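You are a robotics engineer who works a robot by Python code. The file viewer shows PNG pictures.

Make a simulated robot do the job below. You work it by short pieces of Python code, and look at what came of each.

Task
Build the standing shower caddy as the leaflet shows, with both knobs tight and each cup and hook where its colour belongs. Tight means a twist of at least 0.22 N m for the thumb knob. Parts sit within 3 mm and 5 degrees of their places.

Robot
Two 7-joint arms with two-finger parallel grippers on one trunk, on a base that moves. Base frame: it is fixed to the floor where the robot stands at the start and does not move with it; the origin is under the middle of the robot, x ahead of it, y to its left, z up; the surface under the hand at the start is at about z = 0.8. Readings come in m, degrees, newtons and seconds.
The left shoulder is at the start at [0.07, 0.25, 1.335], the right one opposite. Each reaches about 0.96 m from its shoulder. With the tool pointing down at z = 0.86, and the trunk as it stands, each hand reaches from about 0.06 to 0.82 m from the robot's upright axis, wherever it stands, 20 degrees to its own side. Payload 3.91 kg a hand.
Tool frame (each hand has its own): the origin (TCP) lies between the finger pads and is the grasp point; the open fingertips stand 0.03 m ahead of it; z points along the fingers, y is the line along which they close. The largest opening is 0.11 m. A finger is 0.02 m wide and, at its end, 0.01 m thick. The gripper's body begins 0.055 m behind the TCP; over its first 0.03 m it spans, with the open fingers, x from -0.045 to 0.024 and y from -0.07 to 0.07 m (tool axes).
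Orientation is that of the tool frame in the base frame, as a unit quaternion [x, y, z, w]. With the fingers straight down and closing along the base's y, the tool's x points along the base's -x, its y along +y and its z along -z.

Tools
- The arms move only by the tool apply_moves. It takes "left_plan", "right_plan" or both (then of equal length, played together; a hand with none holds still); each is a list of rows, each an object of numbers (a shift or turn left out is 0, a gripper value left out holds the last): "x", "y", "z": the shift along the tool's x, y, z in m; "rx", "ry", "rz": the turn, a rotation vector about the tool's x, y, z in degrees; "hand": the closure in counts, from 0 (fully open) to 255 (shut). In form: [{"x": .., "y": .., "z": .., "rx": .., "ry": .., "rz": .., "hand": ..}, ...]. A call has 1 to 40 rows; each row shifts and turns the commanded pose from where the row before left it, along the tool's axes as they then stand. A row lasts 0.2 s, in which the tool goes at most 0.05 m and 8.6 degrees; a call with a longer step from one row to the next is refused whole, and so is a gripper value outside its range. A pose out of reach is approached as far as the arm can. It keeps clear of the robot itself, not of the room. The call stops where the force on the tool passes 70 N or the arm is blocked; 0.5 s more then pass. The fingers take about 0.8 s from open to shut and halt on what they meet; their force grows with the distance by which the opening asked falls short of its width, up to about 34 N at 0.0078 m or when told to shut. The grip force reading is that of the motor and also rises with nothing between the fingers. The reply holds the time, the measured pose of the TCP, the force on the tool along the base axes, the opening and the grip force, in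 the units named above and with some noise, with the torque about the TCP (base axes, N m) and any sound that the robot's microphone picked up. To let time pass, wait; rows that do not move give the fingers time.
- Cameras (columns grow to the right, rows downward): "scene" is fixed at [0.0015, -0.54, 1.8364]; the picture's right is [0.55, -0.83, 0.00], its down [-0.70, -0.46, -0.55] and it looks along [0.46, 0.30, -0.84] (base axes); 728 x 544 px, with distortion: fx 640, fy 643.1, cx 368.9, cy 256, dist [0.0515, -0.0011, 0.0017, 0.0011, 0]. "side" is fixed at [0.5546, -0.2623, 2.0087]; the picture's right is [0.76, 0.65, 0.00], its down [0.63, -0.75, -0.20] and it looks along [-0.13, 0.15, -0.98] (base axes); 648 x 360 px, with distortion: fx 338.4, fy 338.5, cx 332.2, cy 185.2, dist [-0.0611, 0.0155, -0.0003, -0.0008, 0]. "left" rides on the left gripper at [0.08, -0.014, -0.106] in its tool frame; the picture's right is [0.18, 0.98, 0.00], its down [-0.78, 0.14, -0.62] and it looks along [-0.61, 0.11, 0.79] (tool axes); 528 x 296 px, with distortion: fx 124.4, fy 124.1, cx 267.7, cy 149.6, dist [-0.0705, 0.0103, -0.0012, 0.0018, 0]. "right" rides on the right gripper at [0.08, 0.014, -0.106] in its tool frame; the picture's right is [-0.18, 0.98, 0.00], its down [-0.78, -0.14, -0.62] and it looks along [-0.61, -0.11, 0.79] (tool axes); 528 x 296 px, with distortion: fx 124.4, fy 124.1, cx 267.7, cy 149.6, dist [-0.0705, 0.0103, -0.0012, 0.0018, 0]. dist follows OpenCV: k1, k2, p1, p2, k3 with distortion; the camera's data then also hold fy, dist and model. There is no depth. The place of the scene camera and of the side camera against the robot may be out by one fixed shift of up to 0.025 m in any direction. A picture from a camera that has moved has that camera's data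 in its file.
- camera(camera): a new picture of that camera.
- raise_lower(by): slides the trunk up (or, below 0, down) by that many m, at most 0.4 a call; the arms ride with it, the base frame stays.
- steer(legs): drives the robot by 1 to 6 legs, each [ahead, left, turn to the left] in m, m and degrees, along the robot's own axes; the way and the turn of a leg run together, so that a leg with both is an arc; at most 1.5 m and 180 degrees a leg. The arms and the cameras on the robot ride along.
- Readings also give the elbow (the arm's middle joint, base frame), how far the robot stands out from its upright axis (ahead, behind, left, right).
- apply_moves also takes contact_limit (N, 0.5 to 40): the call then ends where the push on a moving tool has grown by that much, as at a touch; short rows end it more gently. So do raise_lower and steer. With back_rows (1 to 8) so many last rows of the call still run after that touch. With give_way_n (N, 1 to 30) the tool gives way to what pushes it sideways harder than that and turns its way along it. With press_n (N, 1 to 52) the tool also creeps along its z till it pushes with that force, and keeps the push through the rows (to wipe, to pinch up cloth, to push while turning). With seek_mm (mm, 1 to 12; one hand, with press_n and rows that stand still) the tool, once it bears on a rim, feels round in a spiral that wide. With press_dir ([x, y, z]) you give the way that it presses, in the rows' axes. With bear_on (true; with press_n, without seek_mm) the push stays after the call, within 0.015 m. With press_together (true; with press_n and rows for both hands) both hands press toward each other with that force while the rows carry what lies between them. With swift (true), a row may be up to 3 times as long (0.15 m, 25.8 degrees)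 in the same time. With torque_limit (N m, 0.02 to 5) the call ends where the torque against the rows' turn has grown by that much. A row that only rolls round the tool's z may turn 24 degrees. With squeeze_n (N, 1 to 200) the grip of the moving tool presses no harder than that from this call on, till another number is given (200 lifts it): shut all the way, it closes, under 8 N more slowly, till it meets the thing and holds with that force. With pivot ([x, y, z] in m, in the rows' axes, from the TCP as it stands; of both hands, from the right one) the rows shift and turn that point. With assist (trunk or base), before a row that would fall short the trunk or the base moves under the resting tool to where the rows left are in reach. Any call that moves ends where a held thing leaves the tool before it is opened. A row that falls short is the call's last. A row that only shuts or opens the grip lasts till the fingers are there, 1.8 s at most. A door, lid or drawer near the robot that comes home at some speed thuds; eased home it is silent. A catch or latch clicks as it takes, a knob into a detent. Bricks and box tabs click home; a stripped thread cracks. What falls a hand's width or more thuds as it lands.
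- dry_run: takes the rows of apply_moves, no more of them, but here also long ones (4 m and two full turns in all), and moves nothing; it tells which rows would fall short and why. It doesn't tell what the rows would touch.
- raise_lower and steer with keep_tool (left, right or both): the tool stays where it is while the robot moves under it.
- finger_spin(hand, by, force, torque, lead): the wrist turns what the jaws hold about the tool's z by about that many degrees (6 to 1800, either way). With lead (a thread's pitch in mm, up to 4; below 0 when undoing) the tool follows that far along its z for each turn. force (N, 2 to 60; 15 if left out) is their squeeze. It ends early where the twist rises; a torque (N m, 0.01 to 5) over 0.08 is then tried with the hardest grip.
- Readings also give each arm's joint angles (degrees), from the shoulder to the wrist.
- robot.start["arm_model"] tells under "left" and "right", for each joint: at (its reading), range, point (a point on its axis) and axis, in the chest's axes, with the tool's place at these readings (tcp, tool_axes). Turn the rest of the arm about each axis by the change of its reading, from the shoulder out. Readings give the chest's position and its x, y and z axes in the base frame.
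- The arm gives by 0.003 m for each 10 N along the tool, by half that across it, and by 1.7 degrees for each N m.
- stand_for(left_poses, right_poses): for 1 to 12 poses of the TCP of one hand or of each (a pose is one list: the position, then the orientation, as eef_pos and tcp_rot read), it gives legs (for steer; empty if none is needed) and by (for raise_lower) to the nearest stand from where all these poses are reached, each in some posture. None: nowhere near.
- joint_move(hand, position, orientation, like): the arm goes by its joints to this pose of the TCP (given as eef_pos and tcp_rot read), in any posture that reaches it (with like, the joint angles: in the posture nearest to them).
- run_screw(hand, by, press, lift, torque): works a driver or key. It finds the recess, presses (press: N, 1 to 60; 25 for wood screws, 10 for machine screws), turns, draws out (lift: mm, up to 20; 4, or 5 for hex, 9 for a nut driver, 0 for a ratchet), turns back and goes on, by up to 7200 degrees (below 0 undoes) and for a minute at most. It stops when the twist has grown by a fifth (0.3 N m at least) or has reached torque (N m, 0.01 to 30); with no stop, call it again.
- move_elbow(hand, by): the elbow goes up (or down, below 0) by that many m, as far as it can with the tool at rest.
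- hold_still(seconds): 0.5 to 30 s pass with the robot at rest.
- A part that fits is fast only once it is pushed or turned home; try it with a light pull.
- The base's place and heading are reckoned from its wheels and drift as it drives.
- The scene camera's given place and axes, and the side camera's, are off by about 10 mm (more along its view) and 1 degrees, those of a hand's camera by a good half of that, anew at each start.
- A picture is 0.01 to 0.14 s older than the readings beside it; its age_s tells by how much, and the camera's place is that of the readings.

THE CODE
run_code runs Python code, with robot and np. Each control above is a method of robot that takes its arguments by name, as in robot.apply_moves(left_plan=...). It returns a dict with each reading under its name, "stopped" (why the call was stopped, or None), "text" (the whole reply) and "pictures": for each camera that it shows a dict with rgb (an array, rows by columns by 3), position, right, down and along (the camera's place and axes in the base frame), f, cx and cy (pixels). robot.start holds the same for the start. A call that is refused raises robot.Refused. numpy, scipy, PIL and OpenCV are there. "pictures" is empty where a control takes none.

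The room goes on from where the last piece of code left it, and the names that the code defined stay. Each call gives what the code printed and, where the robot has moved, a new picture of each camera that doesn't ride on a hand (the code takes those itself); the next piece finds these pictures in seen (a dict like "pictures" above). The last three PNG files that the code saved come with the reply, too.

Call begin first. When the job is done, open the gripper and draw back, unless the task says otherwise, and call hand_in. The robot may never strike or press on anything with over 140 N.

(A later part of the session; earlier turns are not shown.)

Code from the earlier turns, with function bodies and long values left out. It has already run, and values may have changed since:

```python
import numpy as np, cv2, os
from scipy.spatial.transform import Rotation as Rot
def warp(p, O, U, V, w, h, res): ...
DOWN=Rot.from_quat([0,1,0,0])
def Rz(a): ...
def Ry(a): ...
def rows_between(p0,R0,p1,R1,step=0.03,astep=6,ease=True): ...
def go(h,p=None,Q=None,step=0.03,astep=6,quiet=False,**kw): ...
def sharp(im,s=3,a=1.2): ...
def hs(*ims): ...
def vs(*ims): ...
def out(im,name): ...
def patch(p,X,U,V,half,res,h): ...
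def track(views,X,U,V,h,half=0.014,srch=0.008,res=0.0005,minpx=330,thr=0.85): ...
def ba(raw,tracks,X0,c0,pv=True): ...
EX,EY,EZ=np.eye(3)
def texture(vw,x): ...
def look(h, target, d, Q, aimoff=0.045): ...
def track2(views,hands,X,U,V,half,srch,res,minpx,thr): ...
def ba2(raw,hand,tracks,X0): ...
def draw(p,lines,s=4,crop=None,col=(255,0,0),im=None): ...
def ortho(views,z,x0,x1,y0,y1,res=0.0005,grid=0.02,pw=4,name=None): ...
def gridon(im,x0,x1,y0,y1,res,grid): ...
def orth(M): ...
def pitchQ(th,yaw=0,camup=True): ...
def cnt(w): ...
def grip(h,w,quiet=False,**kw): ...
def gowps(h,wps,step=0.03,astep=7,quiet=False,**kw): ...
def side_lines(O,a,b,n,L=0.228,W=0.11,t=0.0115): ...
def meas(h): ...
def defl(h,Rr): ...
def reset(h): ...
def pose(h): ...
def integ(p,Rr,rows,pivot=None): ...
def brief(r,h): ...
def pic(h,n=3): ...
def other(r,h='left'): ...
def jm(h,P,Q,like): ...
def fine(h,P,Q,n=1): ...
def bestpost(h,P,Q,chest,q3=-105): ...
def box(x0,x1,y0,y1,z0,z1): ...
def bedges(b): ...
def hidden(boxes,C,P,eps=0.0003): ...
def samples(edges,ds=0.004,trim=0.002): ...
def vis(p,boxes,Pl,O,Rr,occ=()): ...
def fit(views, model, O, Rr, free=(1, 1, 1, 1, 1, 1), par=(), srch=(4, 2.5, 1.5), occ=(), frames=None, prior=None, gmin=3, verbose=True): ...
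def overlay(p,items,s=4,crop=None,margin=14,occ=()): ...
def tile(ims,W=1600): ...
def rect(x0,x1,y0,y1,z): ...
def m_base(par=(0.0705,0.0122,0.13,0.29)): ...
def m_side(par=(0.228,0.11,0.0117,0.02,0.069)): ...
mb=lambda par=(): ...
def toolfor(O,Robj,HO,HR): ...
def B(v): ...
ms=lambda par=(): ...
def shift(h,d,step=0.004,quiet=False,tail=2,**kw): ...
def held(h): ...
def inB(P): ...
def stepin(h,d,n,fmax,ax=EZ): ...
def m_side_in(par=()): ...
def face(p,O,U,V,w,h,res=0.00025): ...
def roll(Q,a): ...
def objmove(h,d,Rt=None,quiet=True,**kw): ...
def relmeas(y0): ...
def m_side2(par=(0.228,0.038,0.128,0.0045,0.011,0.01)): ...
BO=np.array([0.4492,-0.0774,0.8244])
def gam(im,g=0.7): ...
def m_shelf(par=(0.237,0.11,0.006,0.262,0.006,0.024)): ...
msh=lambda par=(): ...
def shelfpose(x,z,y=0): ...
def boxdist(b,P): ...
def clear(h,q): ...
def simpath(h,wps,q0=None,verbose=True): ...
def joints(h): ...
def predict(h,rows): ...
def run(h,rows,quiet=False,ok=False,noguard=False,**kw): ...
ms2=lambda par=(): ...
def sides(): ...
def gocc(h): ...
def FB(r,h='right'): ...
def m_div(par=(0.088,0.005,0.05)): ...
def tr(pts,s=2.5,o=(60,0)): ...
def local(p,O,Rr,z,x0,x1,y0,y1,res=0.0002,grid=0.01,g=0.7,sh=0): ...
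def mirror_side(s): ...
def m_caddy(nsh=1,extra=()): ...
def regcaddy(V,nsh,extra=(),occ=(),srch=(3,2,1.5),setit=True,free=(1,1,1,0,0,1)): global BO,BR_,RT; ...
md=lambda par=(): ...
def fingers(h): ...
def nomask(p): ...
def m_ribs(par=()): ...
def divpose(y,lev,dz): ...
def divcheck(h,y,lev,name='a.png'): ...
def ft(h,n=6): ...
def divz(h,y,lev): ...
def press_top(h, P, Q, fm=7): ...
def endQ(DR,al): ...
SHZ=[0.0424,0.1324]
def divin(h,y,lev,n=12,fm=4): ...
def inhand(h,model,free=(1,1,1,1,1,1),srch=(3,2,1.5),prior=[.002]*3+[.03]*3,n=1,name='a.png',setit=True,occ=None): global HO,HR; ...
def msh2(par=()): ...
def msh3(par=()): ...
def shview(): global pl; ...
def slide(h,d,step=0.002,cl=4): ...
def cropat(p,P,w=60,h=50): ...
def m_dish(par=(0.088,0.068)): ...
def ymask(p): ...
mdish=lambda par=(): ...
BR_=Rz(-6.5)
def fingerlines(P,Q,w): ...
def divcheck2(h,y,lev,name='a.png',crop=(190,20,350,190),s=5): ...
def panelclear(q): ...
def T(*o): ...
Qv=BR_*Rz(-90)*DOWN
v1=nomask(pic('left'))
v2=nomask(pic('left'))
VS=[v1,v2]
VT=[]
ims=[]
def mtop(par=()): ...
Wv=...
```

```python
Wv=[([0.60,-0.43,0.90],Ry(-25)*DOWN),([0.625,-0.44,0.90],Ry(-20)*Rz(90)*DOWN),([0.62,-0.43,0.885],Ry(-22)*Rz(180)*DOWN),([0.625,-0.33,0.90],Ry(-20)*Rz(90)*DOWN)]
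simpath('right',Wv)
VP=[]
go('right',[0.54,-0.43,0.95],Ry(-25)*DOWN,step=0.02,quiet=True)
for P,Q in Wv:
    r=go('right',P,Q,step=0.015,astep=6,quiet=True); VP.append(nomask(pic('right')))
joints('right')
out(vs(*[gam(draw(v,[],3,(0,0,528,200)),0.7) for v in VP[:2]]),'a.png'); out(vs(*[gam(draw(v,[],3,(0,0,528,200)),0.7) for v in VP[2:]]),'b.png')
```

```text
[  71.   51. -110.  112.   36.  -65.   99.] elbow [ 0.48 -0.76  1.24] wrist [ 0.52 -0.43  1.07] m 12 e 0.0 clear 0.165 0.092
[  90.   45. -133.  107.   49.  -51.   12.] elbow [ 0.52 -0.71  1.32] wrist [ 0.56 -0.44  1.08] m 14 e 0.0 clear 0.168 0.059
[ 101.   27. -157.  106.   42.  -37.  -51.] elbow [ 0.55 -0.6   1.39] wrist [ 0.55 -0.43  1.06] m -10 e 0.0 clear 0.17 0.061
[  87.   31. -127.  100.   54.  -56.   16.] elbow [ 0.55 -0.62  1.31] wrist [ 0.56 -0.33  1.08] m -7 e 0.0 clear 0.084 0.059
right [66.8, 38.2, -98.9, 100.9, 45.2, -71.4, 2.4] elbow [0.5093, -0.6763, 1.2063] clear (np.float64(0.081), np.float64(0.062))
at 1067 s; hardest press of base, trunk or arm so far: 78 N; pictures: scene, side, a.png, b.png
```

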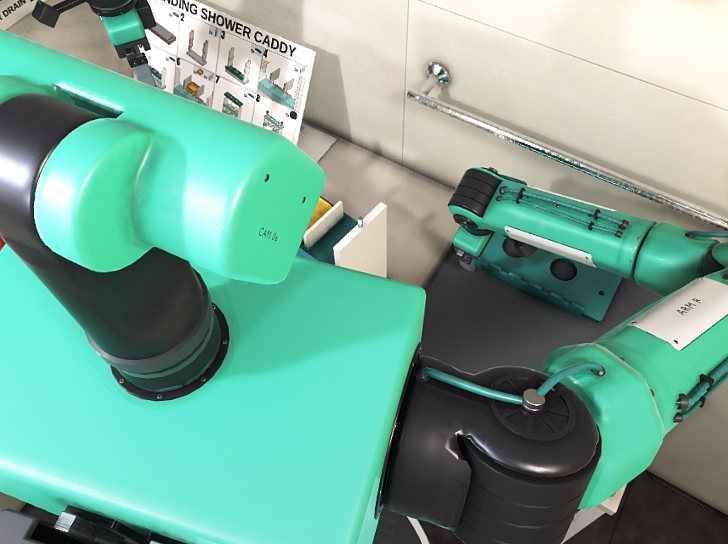

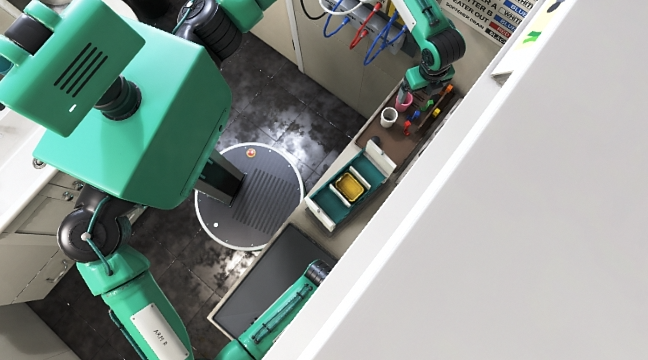

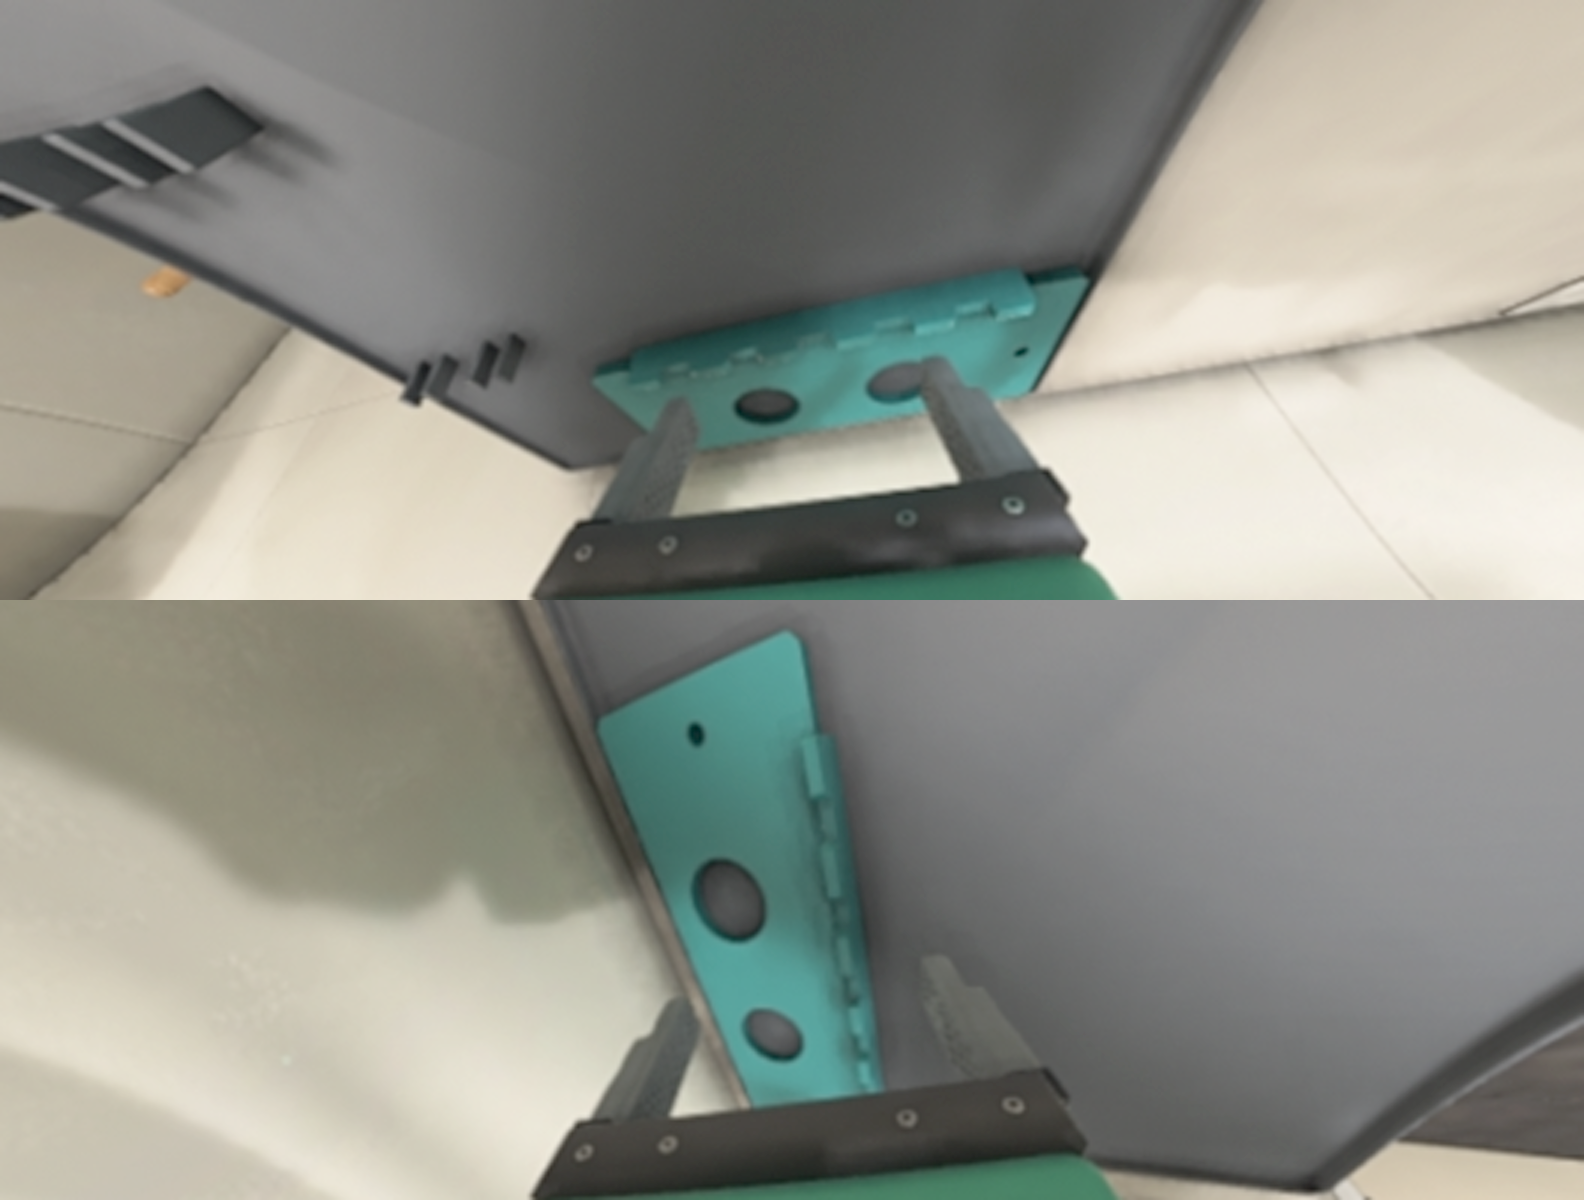

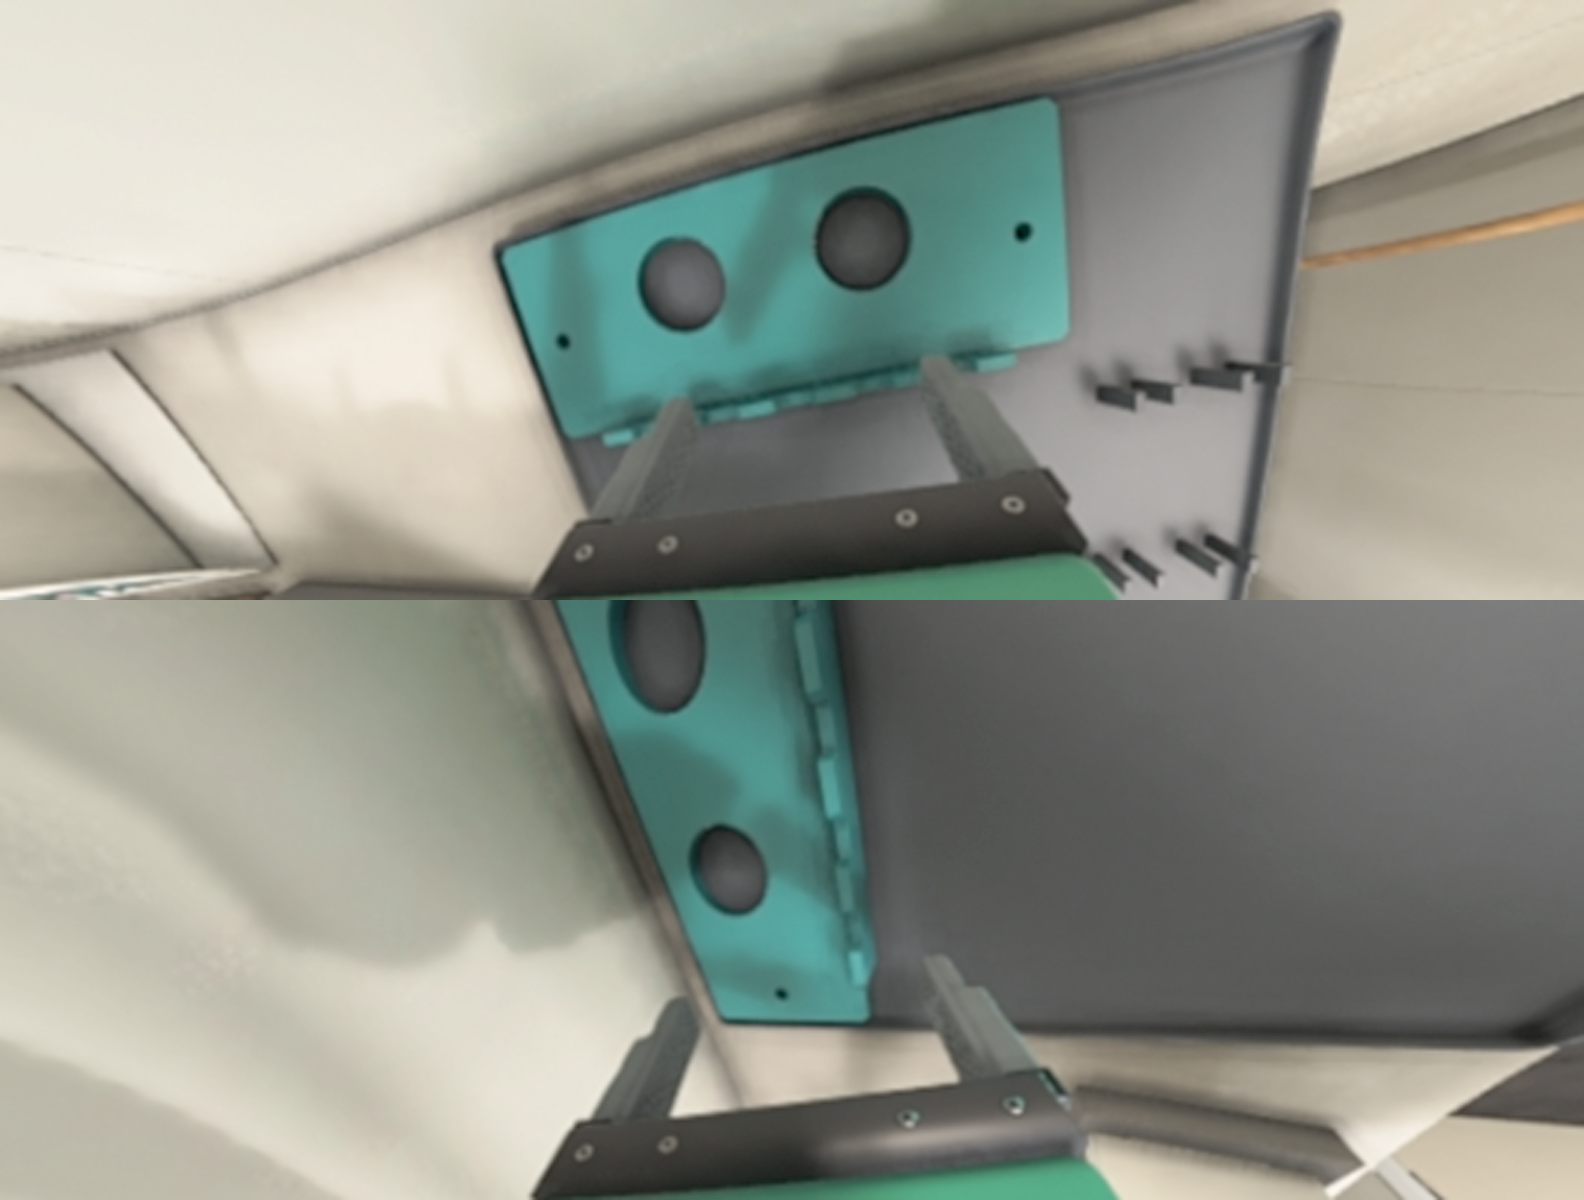

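```python
def circ(cx,cy,r,z,n=20):
    a=np.linspace(0,2*np.pi,n+1); P=np.stack([cx+r*np.cos(a),cy+r*np.sin(a),np.full(n+1,z)],1); return [(P[i],P[i+1]) for i in range(n)]
def m_top(par=(0.29,0.055,0.055,0.125,0.0045,0.012,0.048,0.024)):
    L,xf,xb,hy,hr,cx,cy,cr=par; c=0.008
    E=[(np.array([xb,-L/2+c,0]),np.array([xb,L/2-c,0]))]+[(np.array([-xf+c,s*L/2,0]),np.array([xb-c,s*L/2,0])) for s in(1,-1)]+[(np.array([-xf,s*0.112,0]),np.array([-xf,s*(L/2-c),0])) for s in(1,-1)]
    for s in(1,-1): E+=circ(0,s*hy,hr,0,10)+circ(cx,s*cy,cr,0,24)
    return [box(-0.06,-0.05,-0.108,0.108,-0.008,0.016)],E
TO=np.array([0.684,-0.4275,0.8135]); TR=Rz(2.3)
TO,TR,tpar=fit(VP,m_top,TO,TR,free=(1,1,1,0,0,1),par=(0.29,0.055,0.055,0.125,0.0045,0.012,0.048,0.024),srch=(4,2.5,1.5))
print(TR.as_euler('xyz',degrees=True))
out(tile([gam(overlay(v,[(m_top(tpar),TO,TR)],4),0.7) for v in VP]),'a.png')
out(vs(*[local(v,TO,TR,z,-0.075,-0.035,-0.15,0.15,res=0.0002,grid=0.01,g=0.8,sh=5) for v in (VP[2],VP[1]) for z in(0,0.010,0.016)]),'b.png')
# front view of the rail
def frontview(v,x,z0=-0.012,z1=0.03,y=0.125,res=0.00016):
    im=warp(v,TO+TR.apply([x,y,z1]),TR.apply(-EY),-EZ,2*y,z1-z0,res); return gridon(gam(sharp(im,6,1.5),0.8),z0,z1,-y,y,res,0.01)
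out(vs(frontview(VP[0],-0.055),frontview(VP[0],-0.06),frontview(VP[0],-0.065)),'c.png')
```

```text
fit n 626 rms 0.25 O [ 0.6803 -0.4203  0.8155] dO [-3.7  7.2  2. ] dR [0.   0.   0.28] par [ 0.2921  0.0512  0.0592  0.1259 -0.      0.0162  0.0481  0.0243] sd [0.1 0.1 0.1 0.  0.  0.4 0.2 0.2 0.1 0.2 0.1 0.2 0.1 0.1]
[0.     0.     2.5823]
at 1067 s; hardest press of base, trunk or arm so far: 78 N; pictures: a.png, b.png, c.png
```

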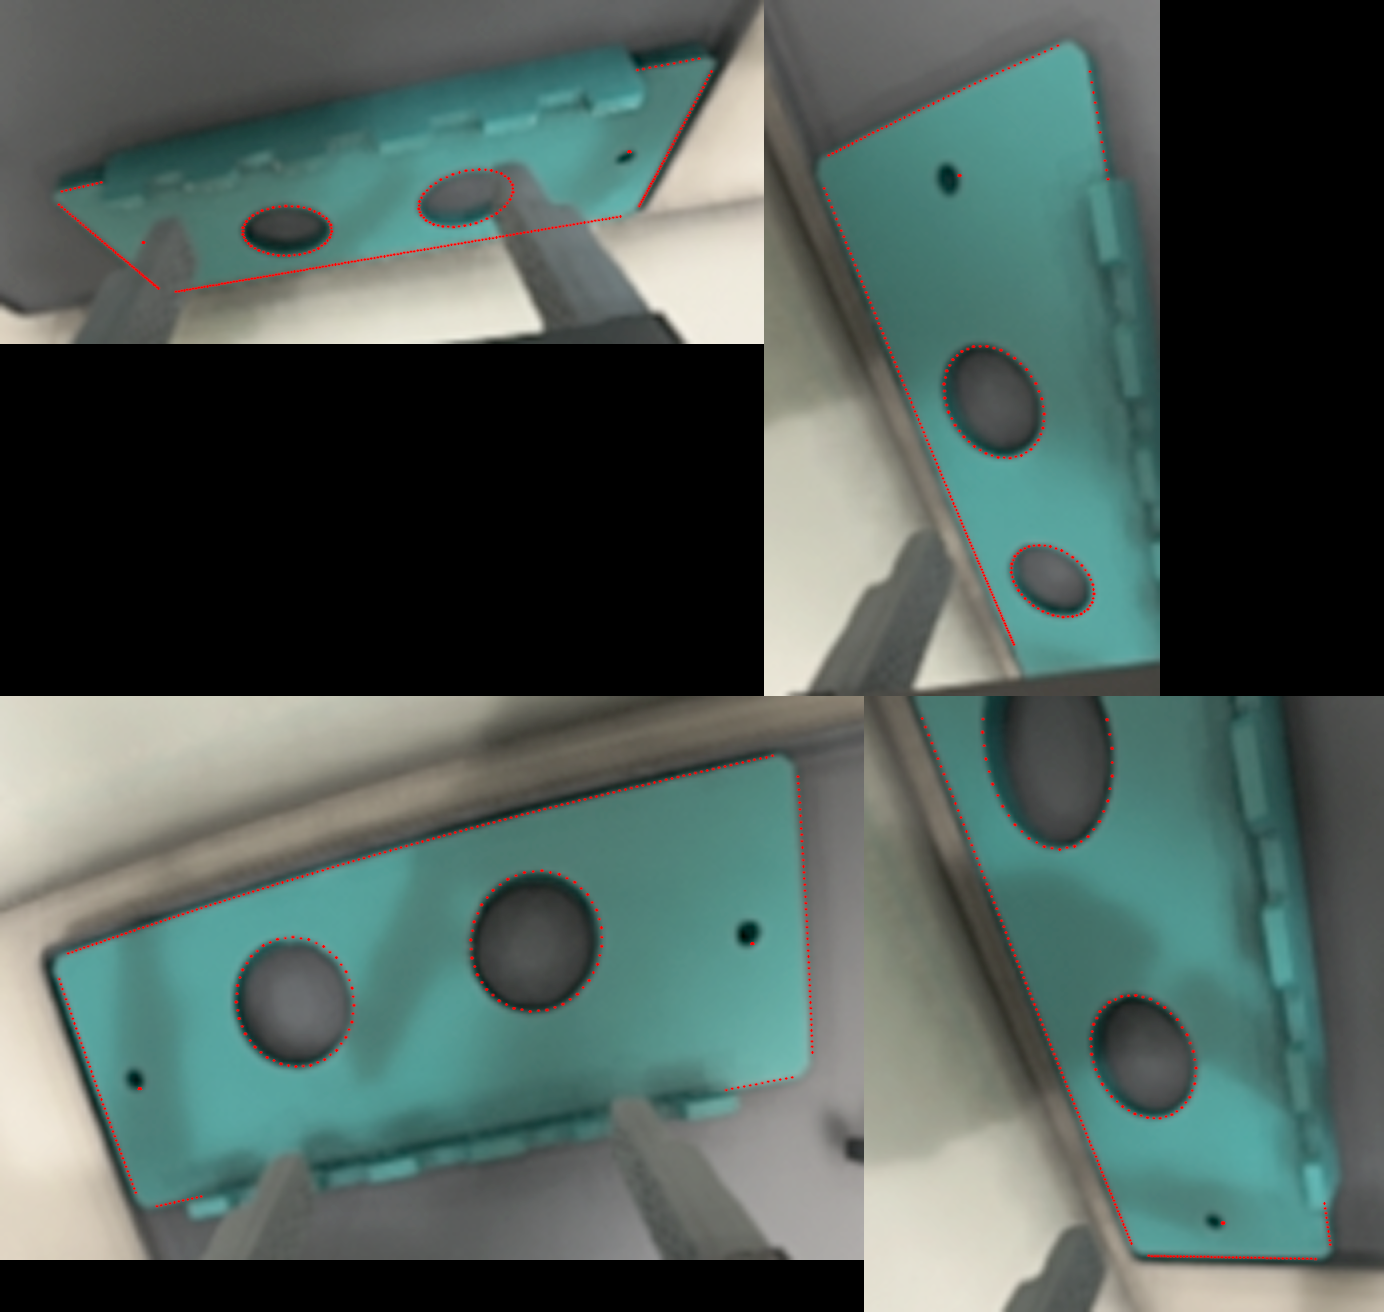

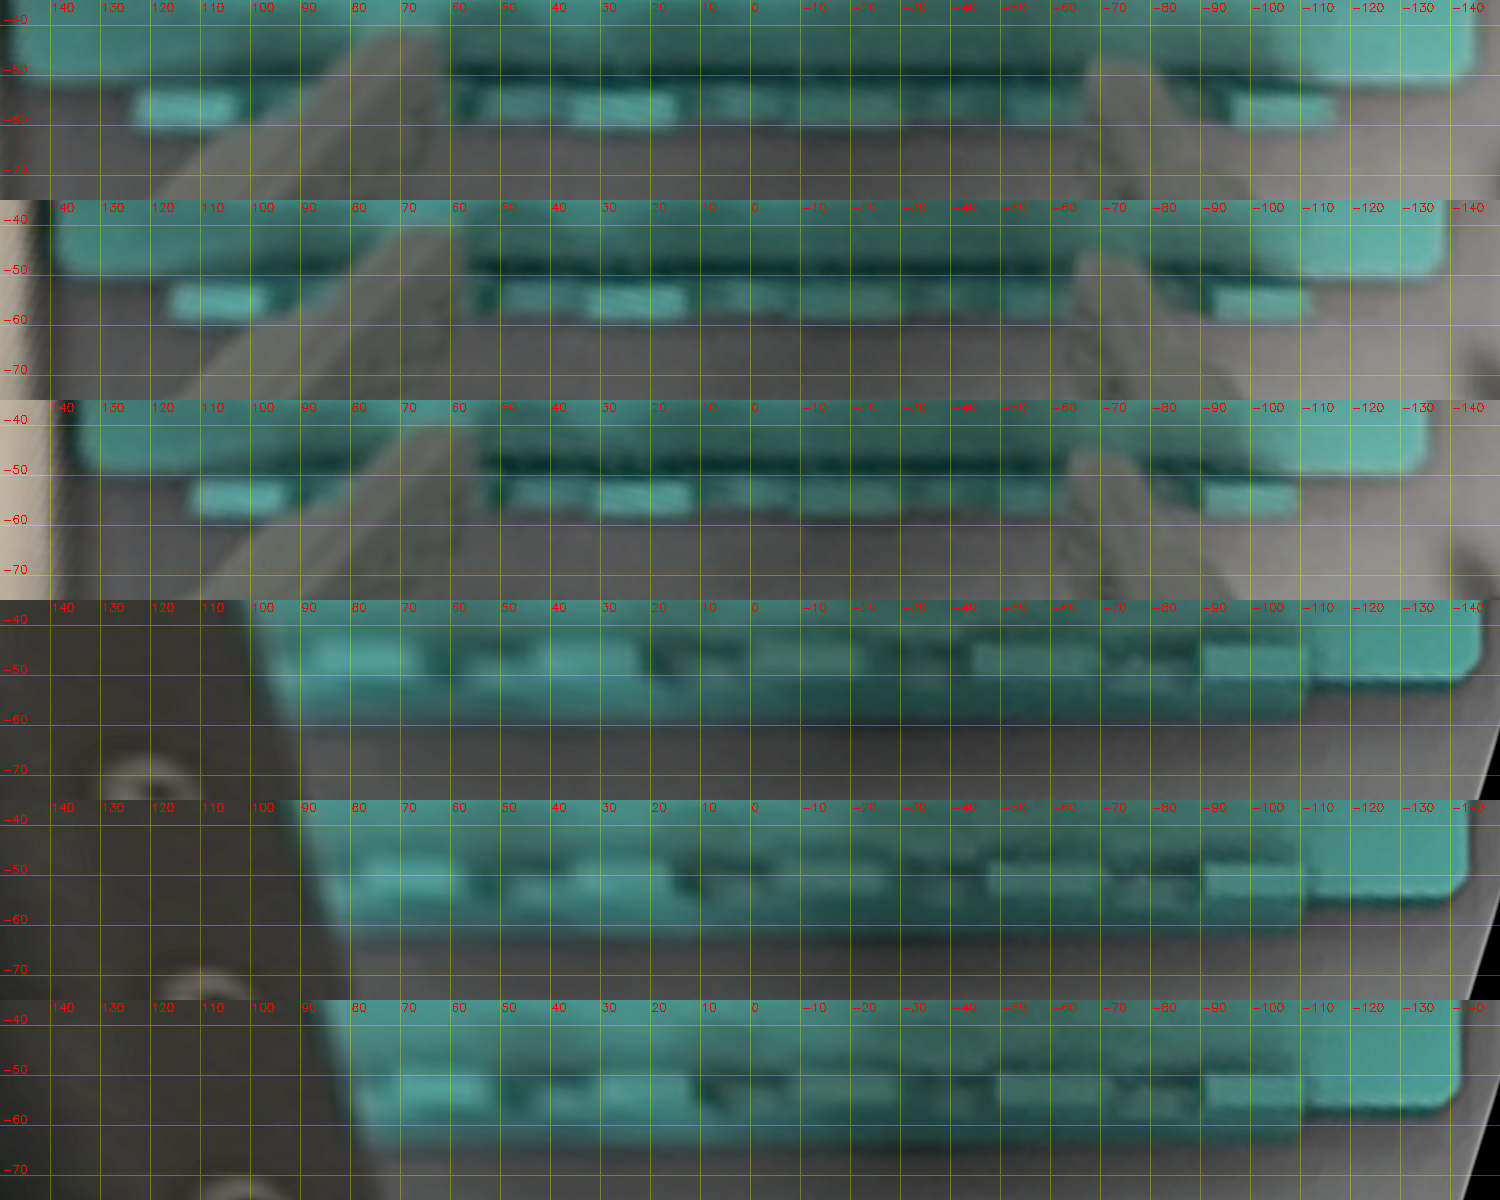

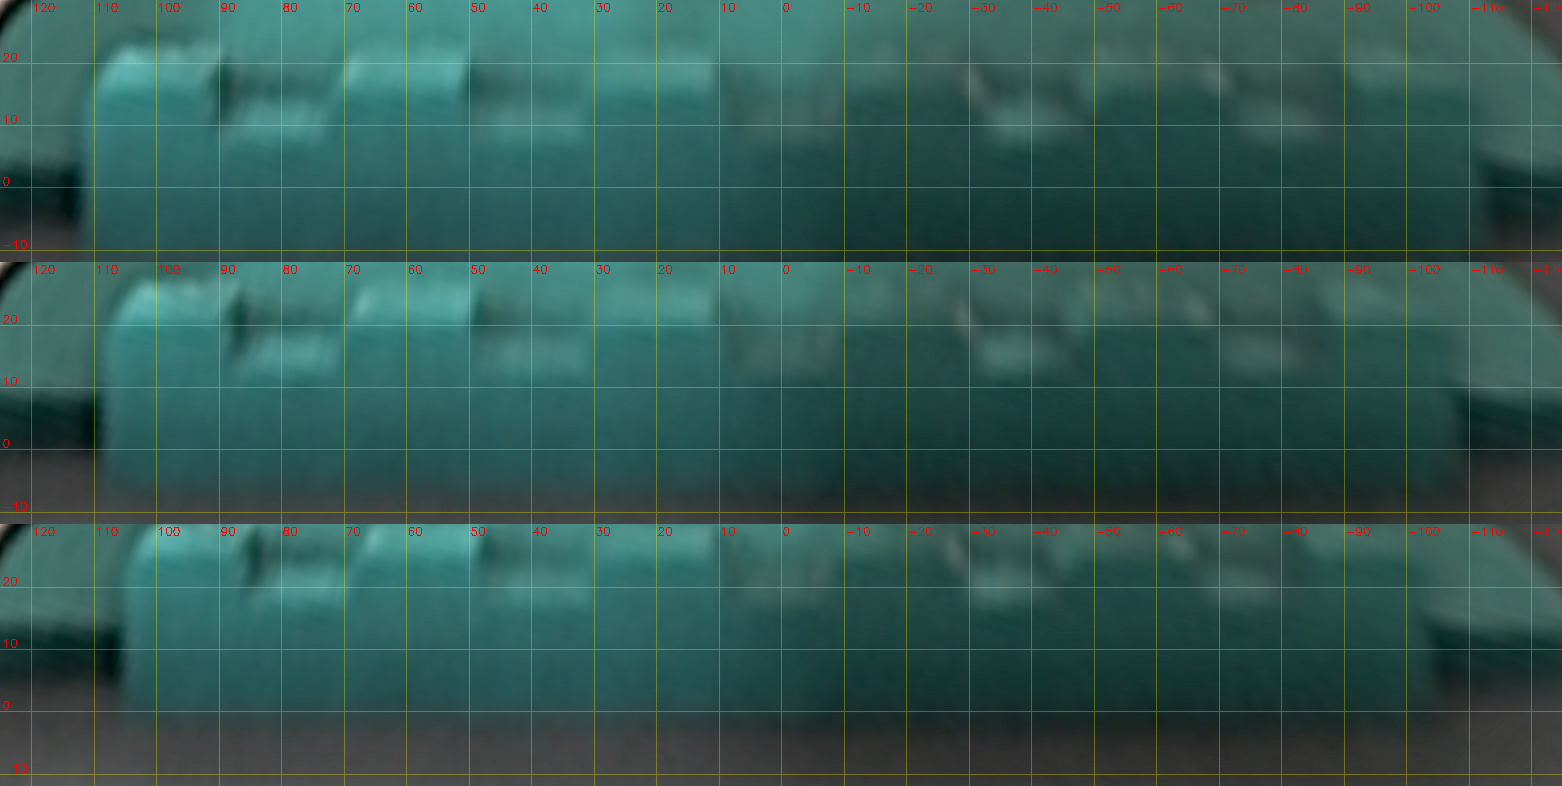

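```python
TO=TO+TR.apply([0.004,0,0])
TO,TR,tpar=fit(VP,m_top,TO,TR,free=(1,1,1,0,0,1),par=(0.292,0.055,0.055,0.125,0.0045,0.012,0.048,0.0243),srch=(1.5,1.2))
print(TR.as_euler('xyz',degrees=True))
out(hs(*[local(v,np.zeros(3),Rot.identity(),0.806,0.42,0.76,-0.68,-0.24,res=0.0006,grid=0.02,g=0.7) for v in (VP[2],VP[0])]),'a.png')
```

```text
fit n 621 rms 0.24 O [ 0.6847 -0.42    0.8154] dO [ 0.4  0.1 -0.1] dR [0. 0. 0.] par [0.2921 0.0555 0.0549 0.1257 0.0041 0.0118 0.0481 0.0243] sd [0.2 0.1 0.1 0.  0.  0.4 0.2 0.2 0.2 0.2 0.1 0.2 0.1 0.1]
[0.     0.     2.5872]
at 1067 s; hardest press of base, trunk or arm so far: 78 N; pictures: a.png
```

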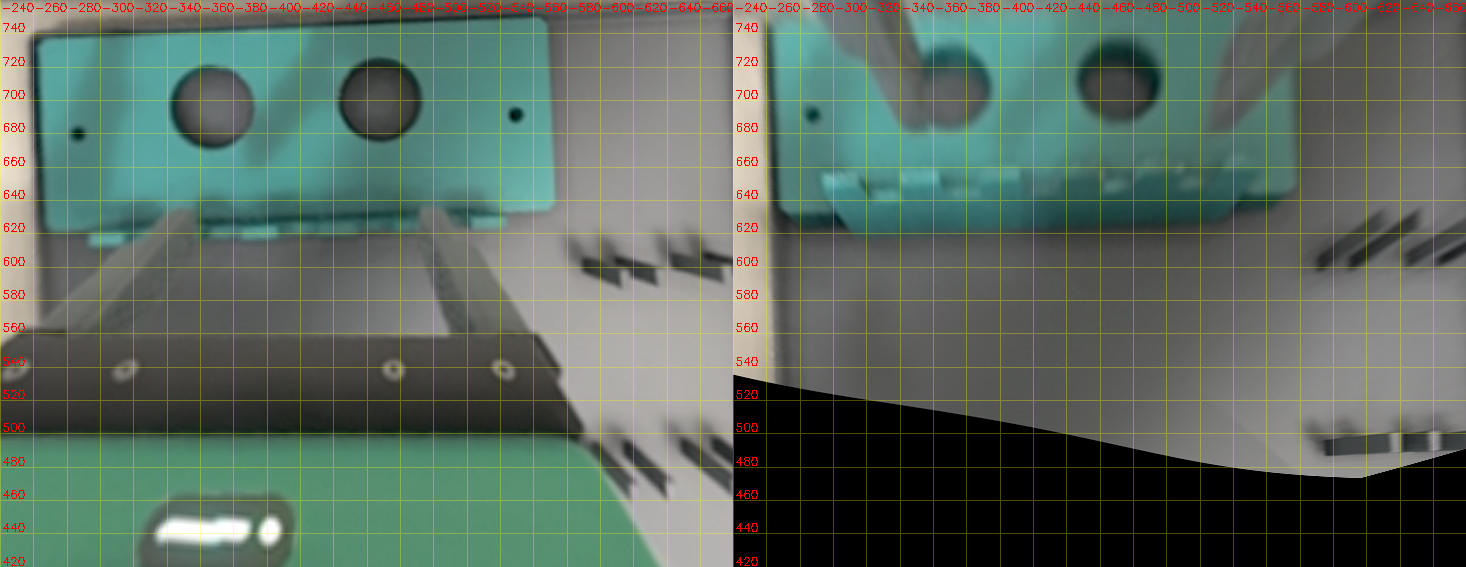

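```python
Qd=TR*Ry(-25)*DOWN
tipc=TO+TR.apply([-0.055+0.0156+0.007,0,0.004+0.0042]); Pd=tipc-Qd.apply([0,0,0.03]); print(Pd)
grip('right',0.11,quiet=True)
simpath('right',[([0.60,-0.42,0.92],Qd),(Pd+[0,0,0.03],Qd),(Pd,Qd),(Pd+TR.apply([-0.167,0,0]),Qd)])
```

```text
[ 0.6397 -0.4221  0.8508]
[ 49.  53. -79. 114.  33. -75.  82.] elbow [ 0.44 -0.78  1.17] wrist [ 0.52 -0.42  1.09] m 30 e 0.0 clear 0.092 0.064
[ 48.  50. -80. 104.  33. -68.  79.] elbow [ 0.44 -0.76  1.16] wrist [ 0.56 -0.43  1.05] m 31 e 0.0 clear 0.162 0.066
[ 47.  48. -81. 100.  31. -66.  79.] elbow [ 0.44 -0.75  1.15] wrist [ 0.56 -0.43  1.02] m 41 e 0.0 clear 0.169 0.067
[ 36.  52. -86. 122.  15. -77.  96.] elbow [ 0.39 -0.79  1.13] wrist [ 0.39 -0.43  1.02] m 22 e 0.0 clear 0.161 0.091
at 1068 s; hardest press of base, trunk or arm so far: 78 N; pictures: scene, side
```

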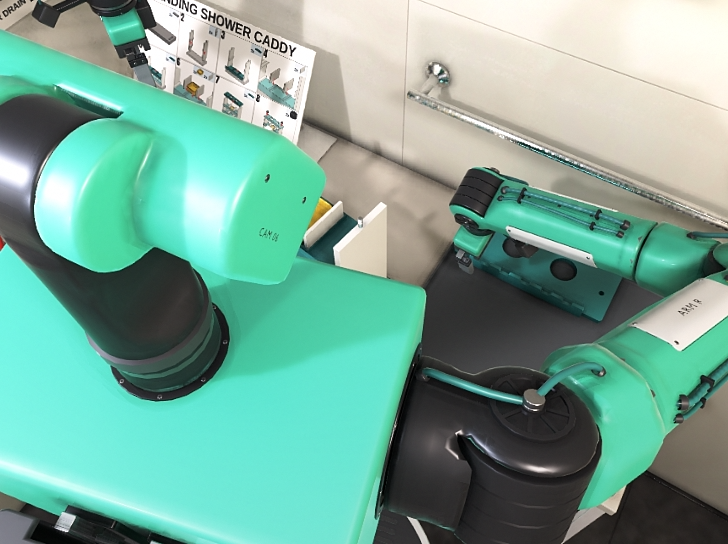

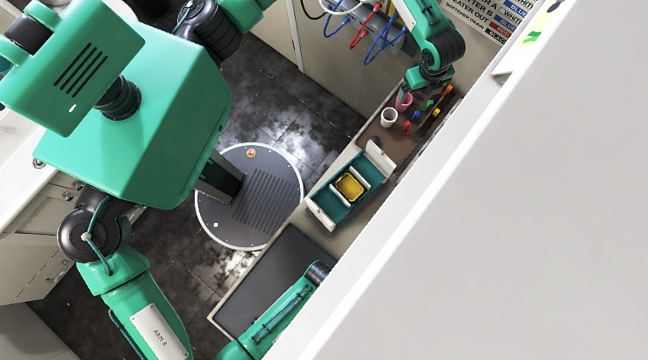

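```python
gowps('right',[([0.60,-0.42,0.92],Qd),(Pd+[0,0,0.03],Qd)],step=0.015,astep=6,quiet=True)
r=go('right',Pd,Qd,step=0.004,contact_limit=3)
if not r['stopped']:
    r=shift('right',TR.apply([-0.03,0,0]),step=0.003,contact_limit=8)
    v=pic('right'); out(gam(draw(v,[],3,(0,0,528,200)),0.7),'a.png')
```

```text
right t 1074.8 p [ 0.6383 -0.422   0.8511] z [ 0.425  0.02  -0.905] x [-0.904 -0.043 -0.425] F [-0.6, -0.1, -0.1] T [0.04, 0.01, -0.02] w 0.1101 g 0.1 stop: None
right t 1076.5 p [ 0.6273 -0.4208  0.8524] z [ 0.423  0.02  -0.906] x [-0.905 -0.043 -0.424] F [0.4, -0.2, -0.6] T [0.03, 0.01, -0.01] w 0.1101 g 0.0 stop: stopped in row 6 (right hand): the force on the tool changed by as much as was asked; the commanded pose now lies on the row's line, as far along as the tool got
at 1077 s; hardest press of base, trunk or arm so far: 78 N; pictures: scene, side, a.png
```

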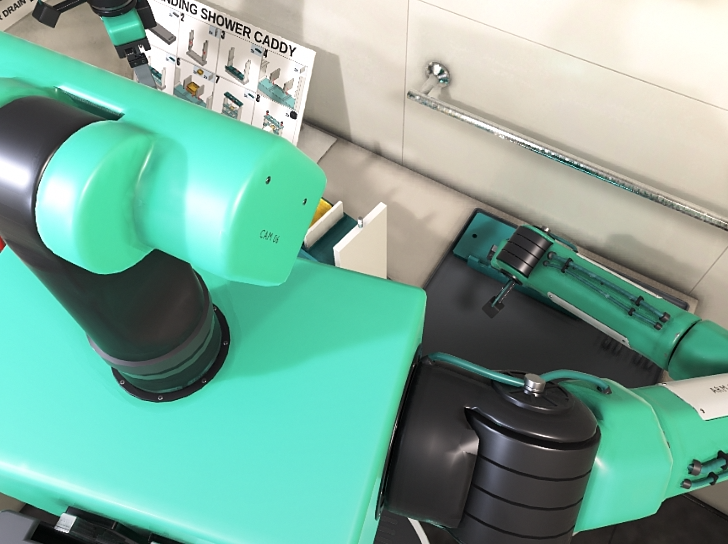

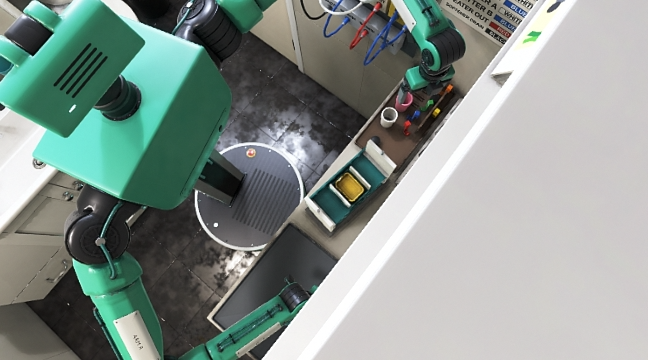

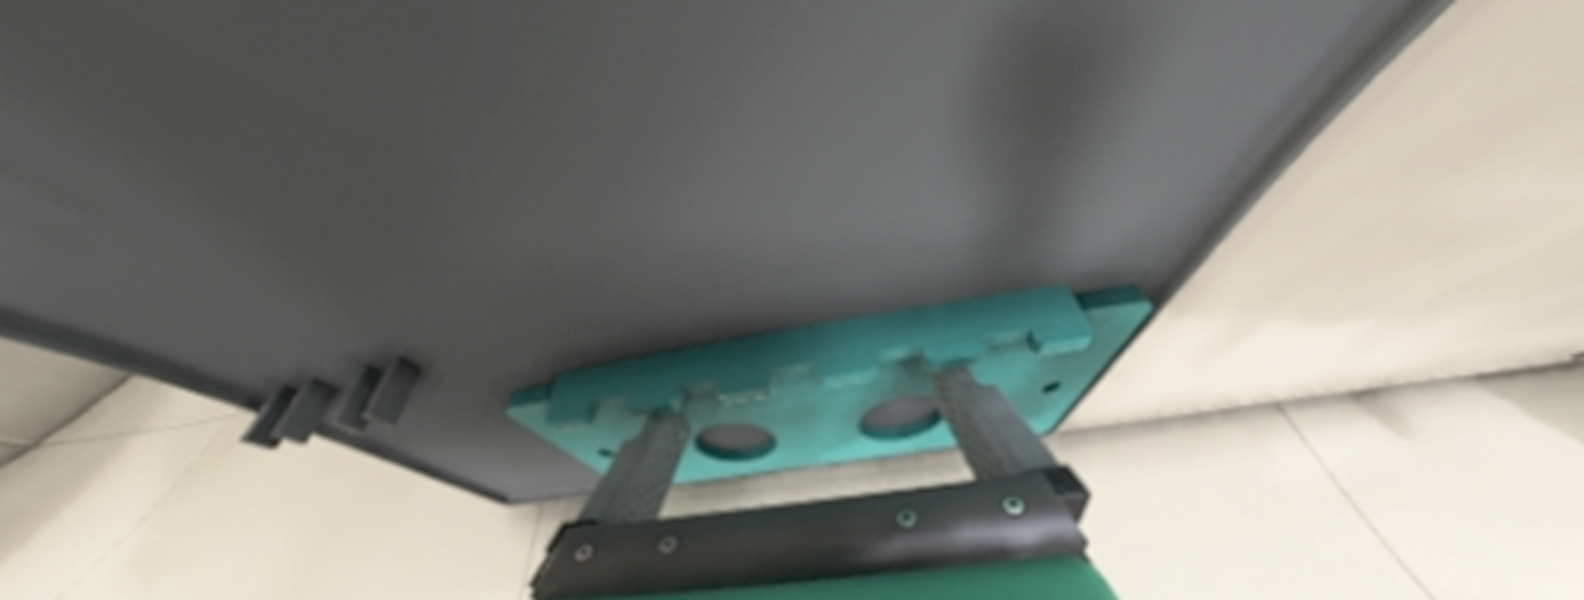

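```python
for i in range(6):
    r=shift('right',TR.apply([-0.002,0,0]),step=0.001,quiet=True,tail=2)
    print(np.round(meas('right')[0],4),r['right_wrist_force'],r['right_ft_torque'],r['stopped'])
    if np.linalg.norm(r['right_wrist_force'])>8: break
v=nomask(pic('right'))
tpar=np.array([0.2915,0.055,0.055,0.125,0.0045,0.012,0.048,0.0243]); mtp=lambda par=():m_top(tpar)
O1,R1,_=fit([v],mtp,TO+TR.apply([-0.012,0,0]),TR,free=(1,1,0,0,0,1),srch=(5,3,1.5),occ=fingers('right')); print(O1-TO)
out(gam(overlay(v,[(mtp(),O1,R1)],6),0.7),'a.png')
```

```text
[ 0.6259 -0.4211  0.8511] [2.3, 0.0, 0.9] [-0.02, -0.02, 0.0] None
[ 0.6248 -0.4223  0.8521] [2.9, 1.3, 2.3] [-0.01, -0.06, -0.03] None
[ 0.6211 -0.4219  0.853 ] [2.7, 0.4, 2.2] [-0.01, -0.05, -0.01] None
[ 0.6209 -0.4221  0.8531] [3.7, 1.5, 4.1] [0.03, -0.06, -0.04] None
[ 0.6197 -0.4217  0.853 ] [3.8, 0.6, 4.1] [0.0, -0.06, 0.01] None
[ 0.6172 -0.4225  0.8542] [5.2, 0.6, 6.7] [0.01, -0.1, 0.03] None
fit n 142 rms 0.12 O [ 0.6705 -0.4206  0.8154] dO [-2.2 -0.   0. ] dR [ 0.    0.   -0.05] par [] sd [0.1 0.1 0.  0.  0.  1.4]
[-0.0142 -0.0006  0.    ]
at 1082 s; hardest press of base, trunk or arm so far: 78 N; pictures: scene, side, a.png
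```

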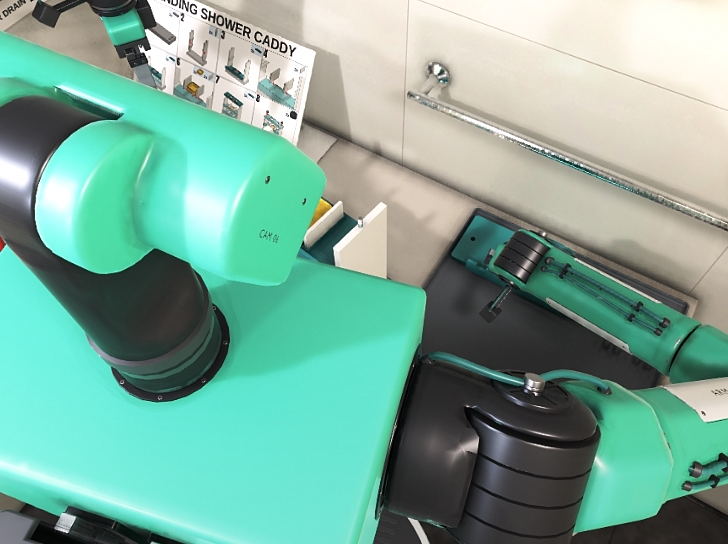

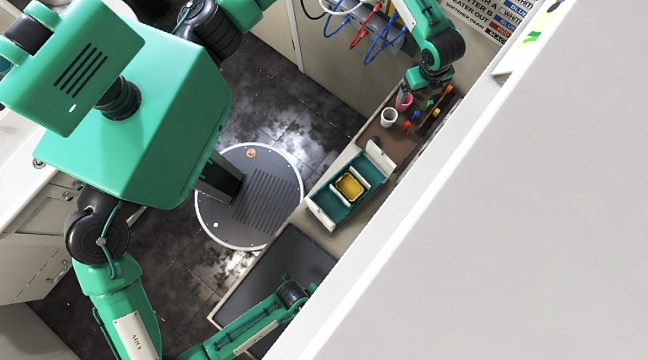

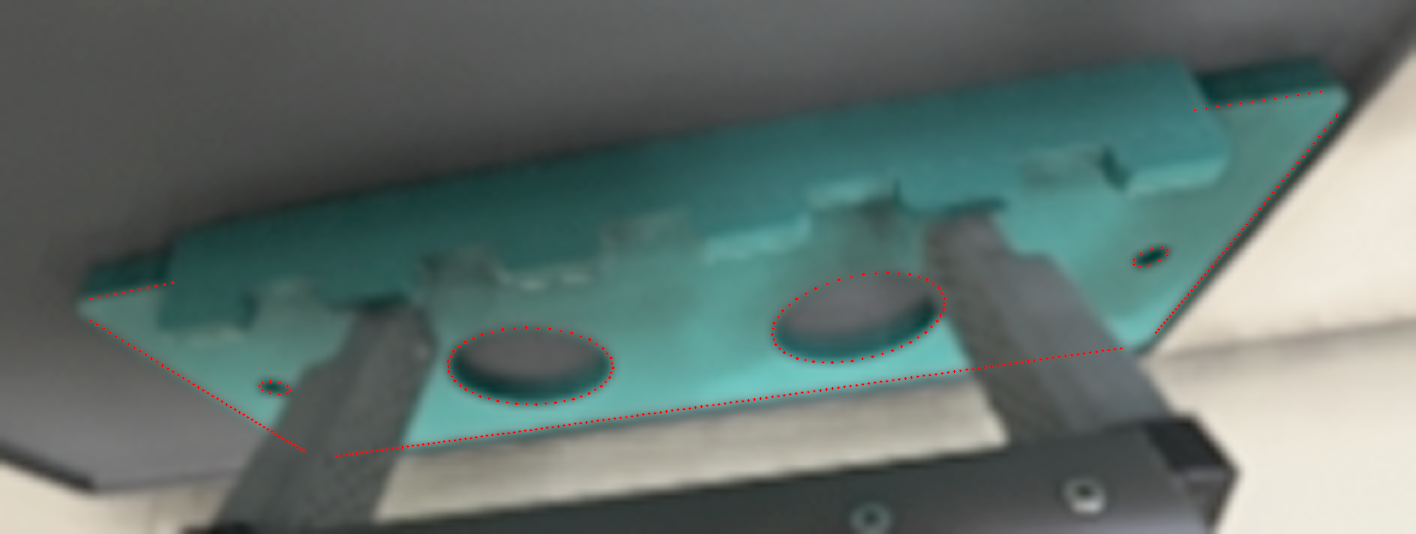

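```python
TO=O1.copy()
shift('right',TR.apply([0.006,0,0.003]),step=0.002,quiet=True)
shift('right',[0,0,0.025],step=0.006,quiet=True)
Qd=TR*Ry(-6)*DOWN
tipc=TO+TR.apply([-0.055+0.0115+0.006,0,0.004+0.001]); Pd=tipc-Qd.apply([0,0,0.03]); print(Pd)
simpath('right',[(Pd+[0,0,0.025],Qd),(Pd,Qd),(Pd+TR.apply([-0.15,0,0]),Qd)])
```

```text
[ 0.6299 -0.4225  0.8503]
[ 51.  48. -78.  96.  57. -74.  66.] elbow [ 0.45 -0.74  1.16] wrist [ 0.61 -0.42  1.06] m 38 e 0.0 clear 0.165 0.015
[ 50.  46. -79.  94.  56. -71.  65.] elbow [ 0.45 -0.74  1.15] wrist [ 0.61 -0.42  1.04] m 42 e 0.0 clear 0.188 0.015
[ 42.  53. -83. 116.  43. -75.  84.] elbow [ 0.41 -0.78  1.14] wrist [ 0.46 -0.43  1.04] m 28 e 0.0 clear 0.161 0.036
at 1085 s; hardest press of base, trunk or arm so far: 78 N; pictures: scene, side
```

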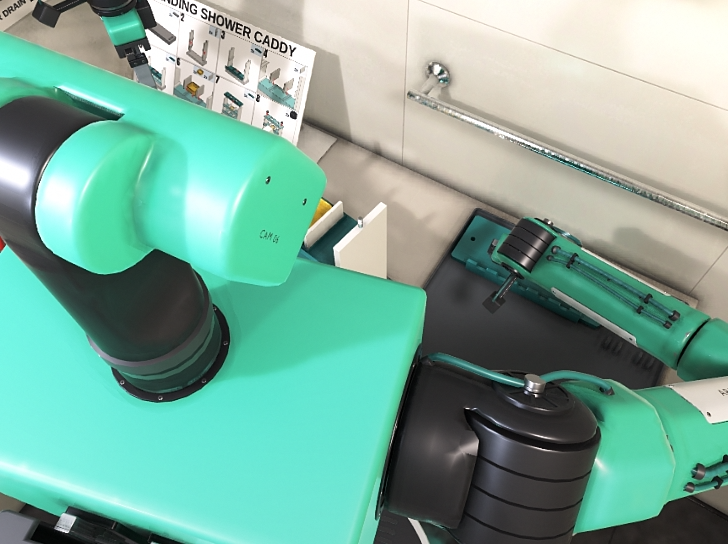

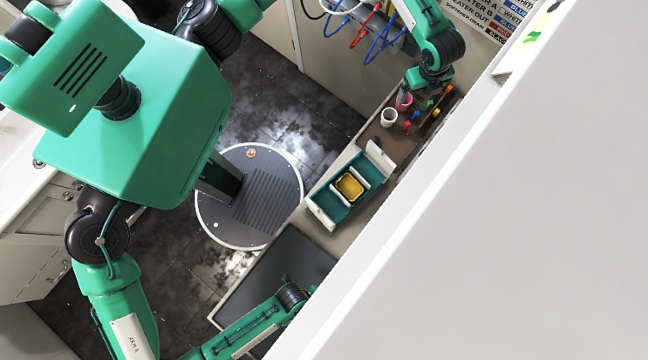

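```python
def dragpose(dx,th,gap=0.0):
    Q=TR*Ry(-th)*DOWN; t=np.radians(th)
    tip=TO+TR.apply([-0.055+0.01*np.cos(t)+0.014*np.tan(t)+gap+dx,0,0.004+0.01*np.sin(t)]); return tip-Q.apply([0,0,0.03]),Q
P,Q=dragpose(0,11,0.005)
go('right',P+[0,0,0.022],Q,step=0.006,astep=3,quiet=True)
r=go('right',P,Q,step=0.004,contact_limit=3); joints('right')
for dx,th in[(-0.01,11),(-0.035,9),(-0.06,2),(-0.10,0),(-0.15,0)]:
    P,Q=dragpose(dx,th); p,Rr=pose('right')
    r=run('right',rows_between(p,Rr,P,Q,0.003,1,ease=False)+[{},{}],contact_limit=12,quiet=True)
    print(dx,np.round(meas('right')[0]-P,4),r['right_wrist_force'],r['stopped'])
    if r['stopped'] or r['right_wrist_force'][2]>7: break
v=nomask(pic('right'))
O1,R1,_=fit([v],mtp,TO+TR.apply([dx,0,0]),TR,free=(1,1,0,0,0,1),srch=(5,3,1.5),occ=fingers('right')); print(O1-TO)
out(gam(overlay(v,[(mtp(),O1,R1)],5),0.7),'a.png')
```

```text
right t 1088.5 p [ 0.6282 -0.4221  0.8493] z [ 0.193  0.005 -0.981] x [-0.98  -0.048 -0.193] F [-0.4, -0.2, -0.3] T [0.02, 0.05, 0.02] w 0.1101 g 0.0 stop: None
right [48.9, 47.7, -79.7, 97.7, 48.6, -69.6, 70.2] elbow [0.4454, -0.7508, 1.1515] clear (np.float64(0.177), np.float64(0.043))
-0.01 [ 0.0002 -0.0003  0.0014] [3.0, 0.7, 2.8] None
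-0.035 [-0.0008  0.0004 -0.0005] [2.5, 0.0, 1.5] None
-0.06 [-0.001  -0.0002  0.0001] [1.4, -0.5, 0.5] None
-0.1 [ 0.0008 -0.0005 -0.0003] [1.1, -0.4, 0.3] None
-0.15 [-0.0012  0.0002  0.0001] [1.3, 0.8, -0.1] None
fit n 61 rms 0.17 O [ 0.5194 -0.4276  0.8154] dO [-1.2 -0.2  0. ] dR [ 0.    0.   -0.11] par [] sd [0.1 0.1 0.  0.  0.  1.2]
[-0.1511 -0.007   0.    ]
at 1102 s; hardest press of base, trunk or arm so far: 78 N; pictures: scene, side, a.png
```

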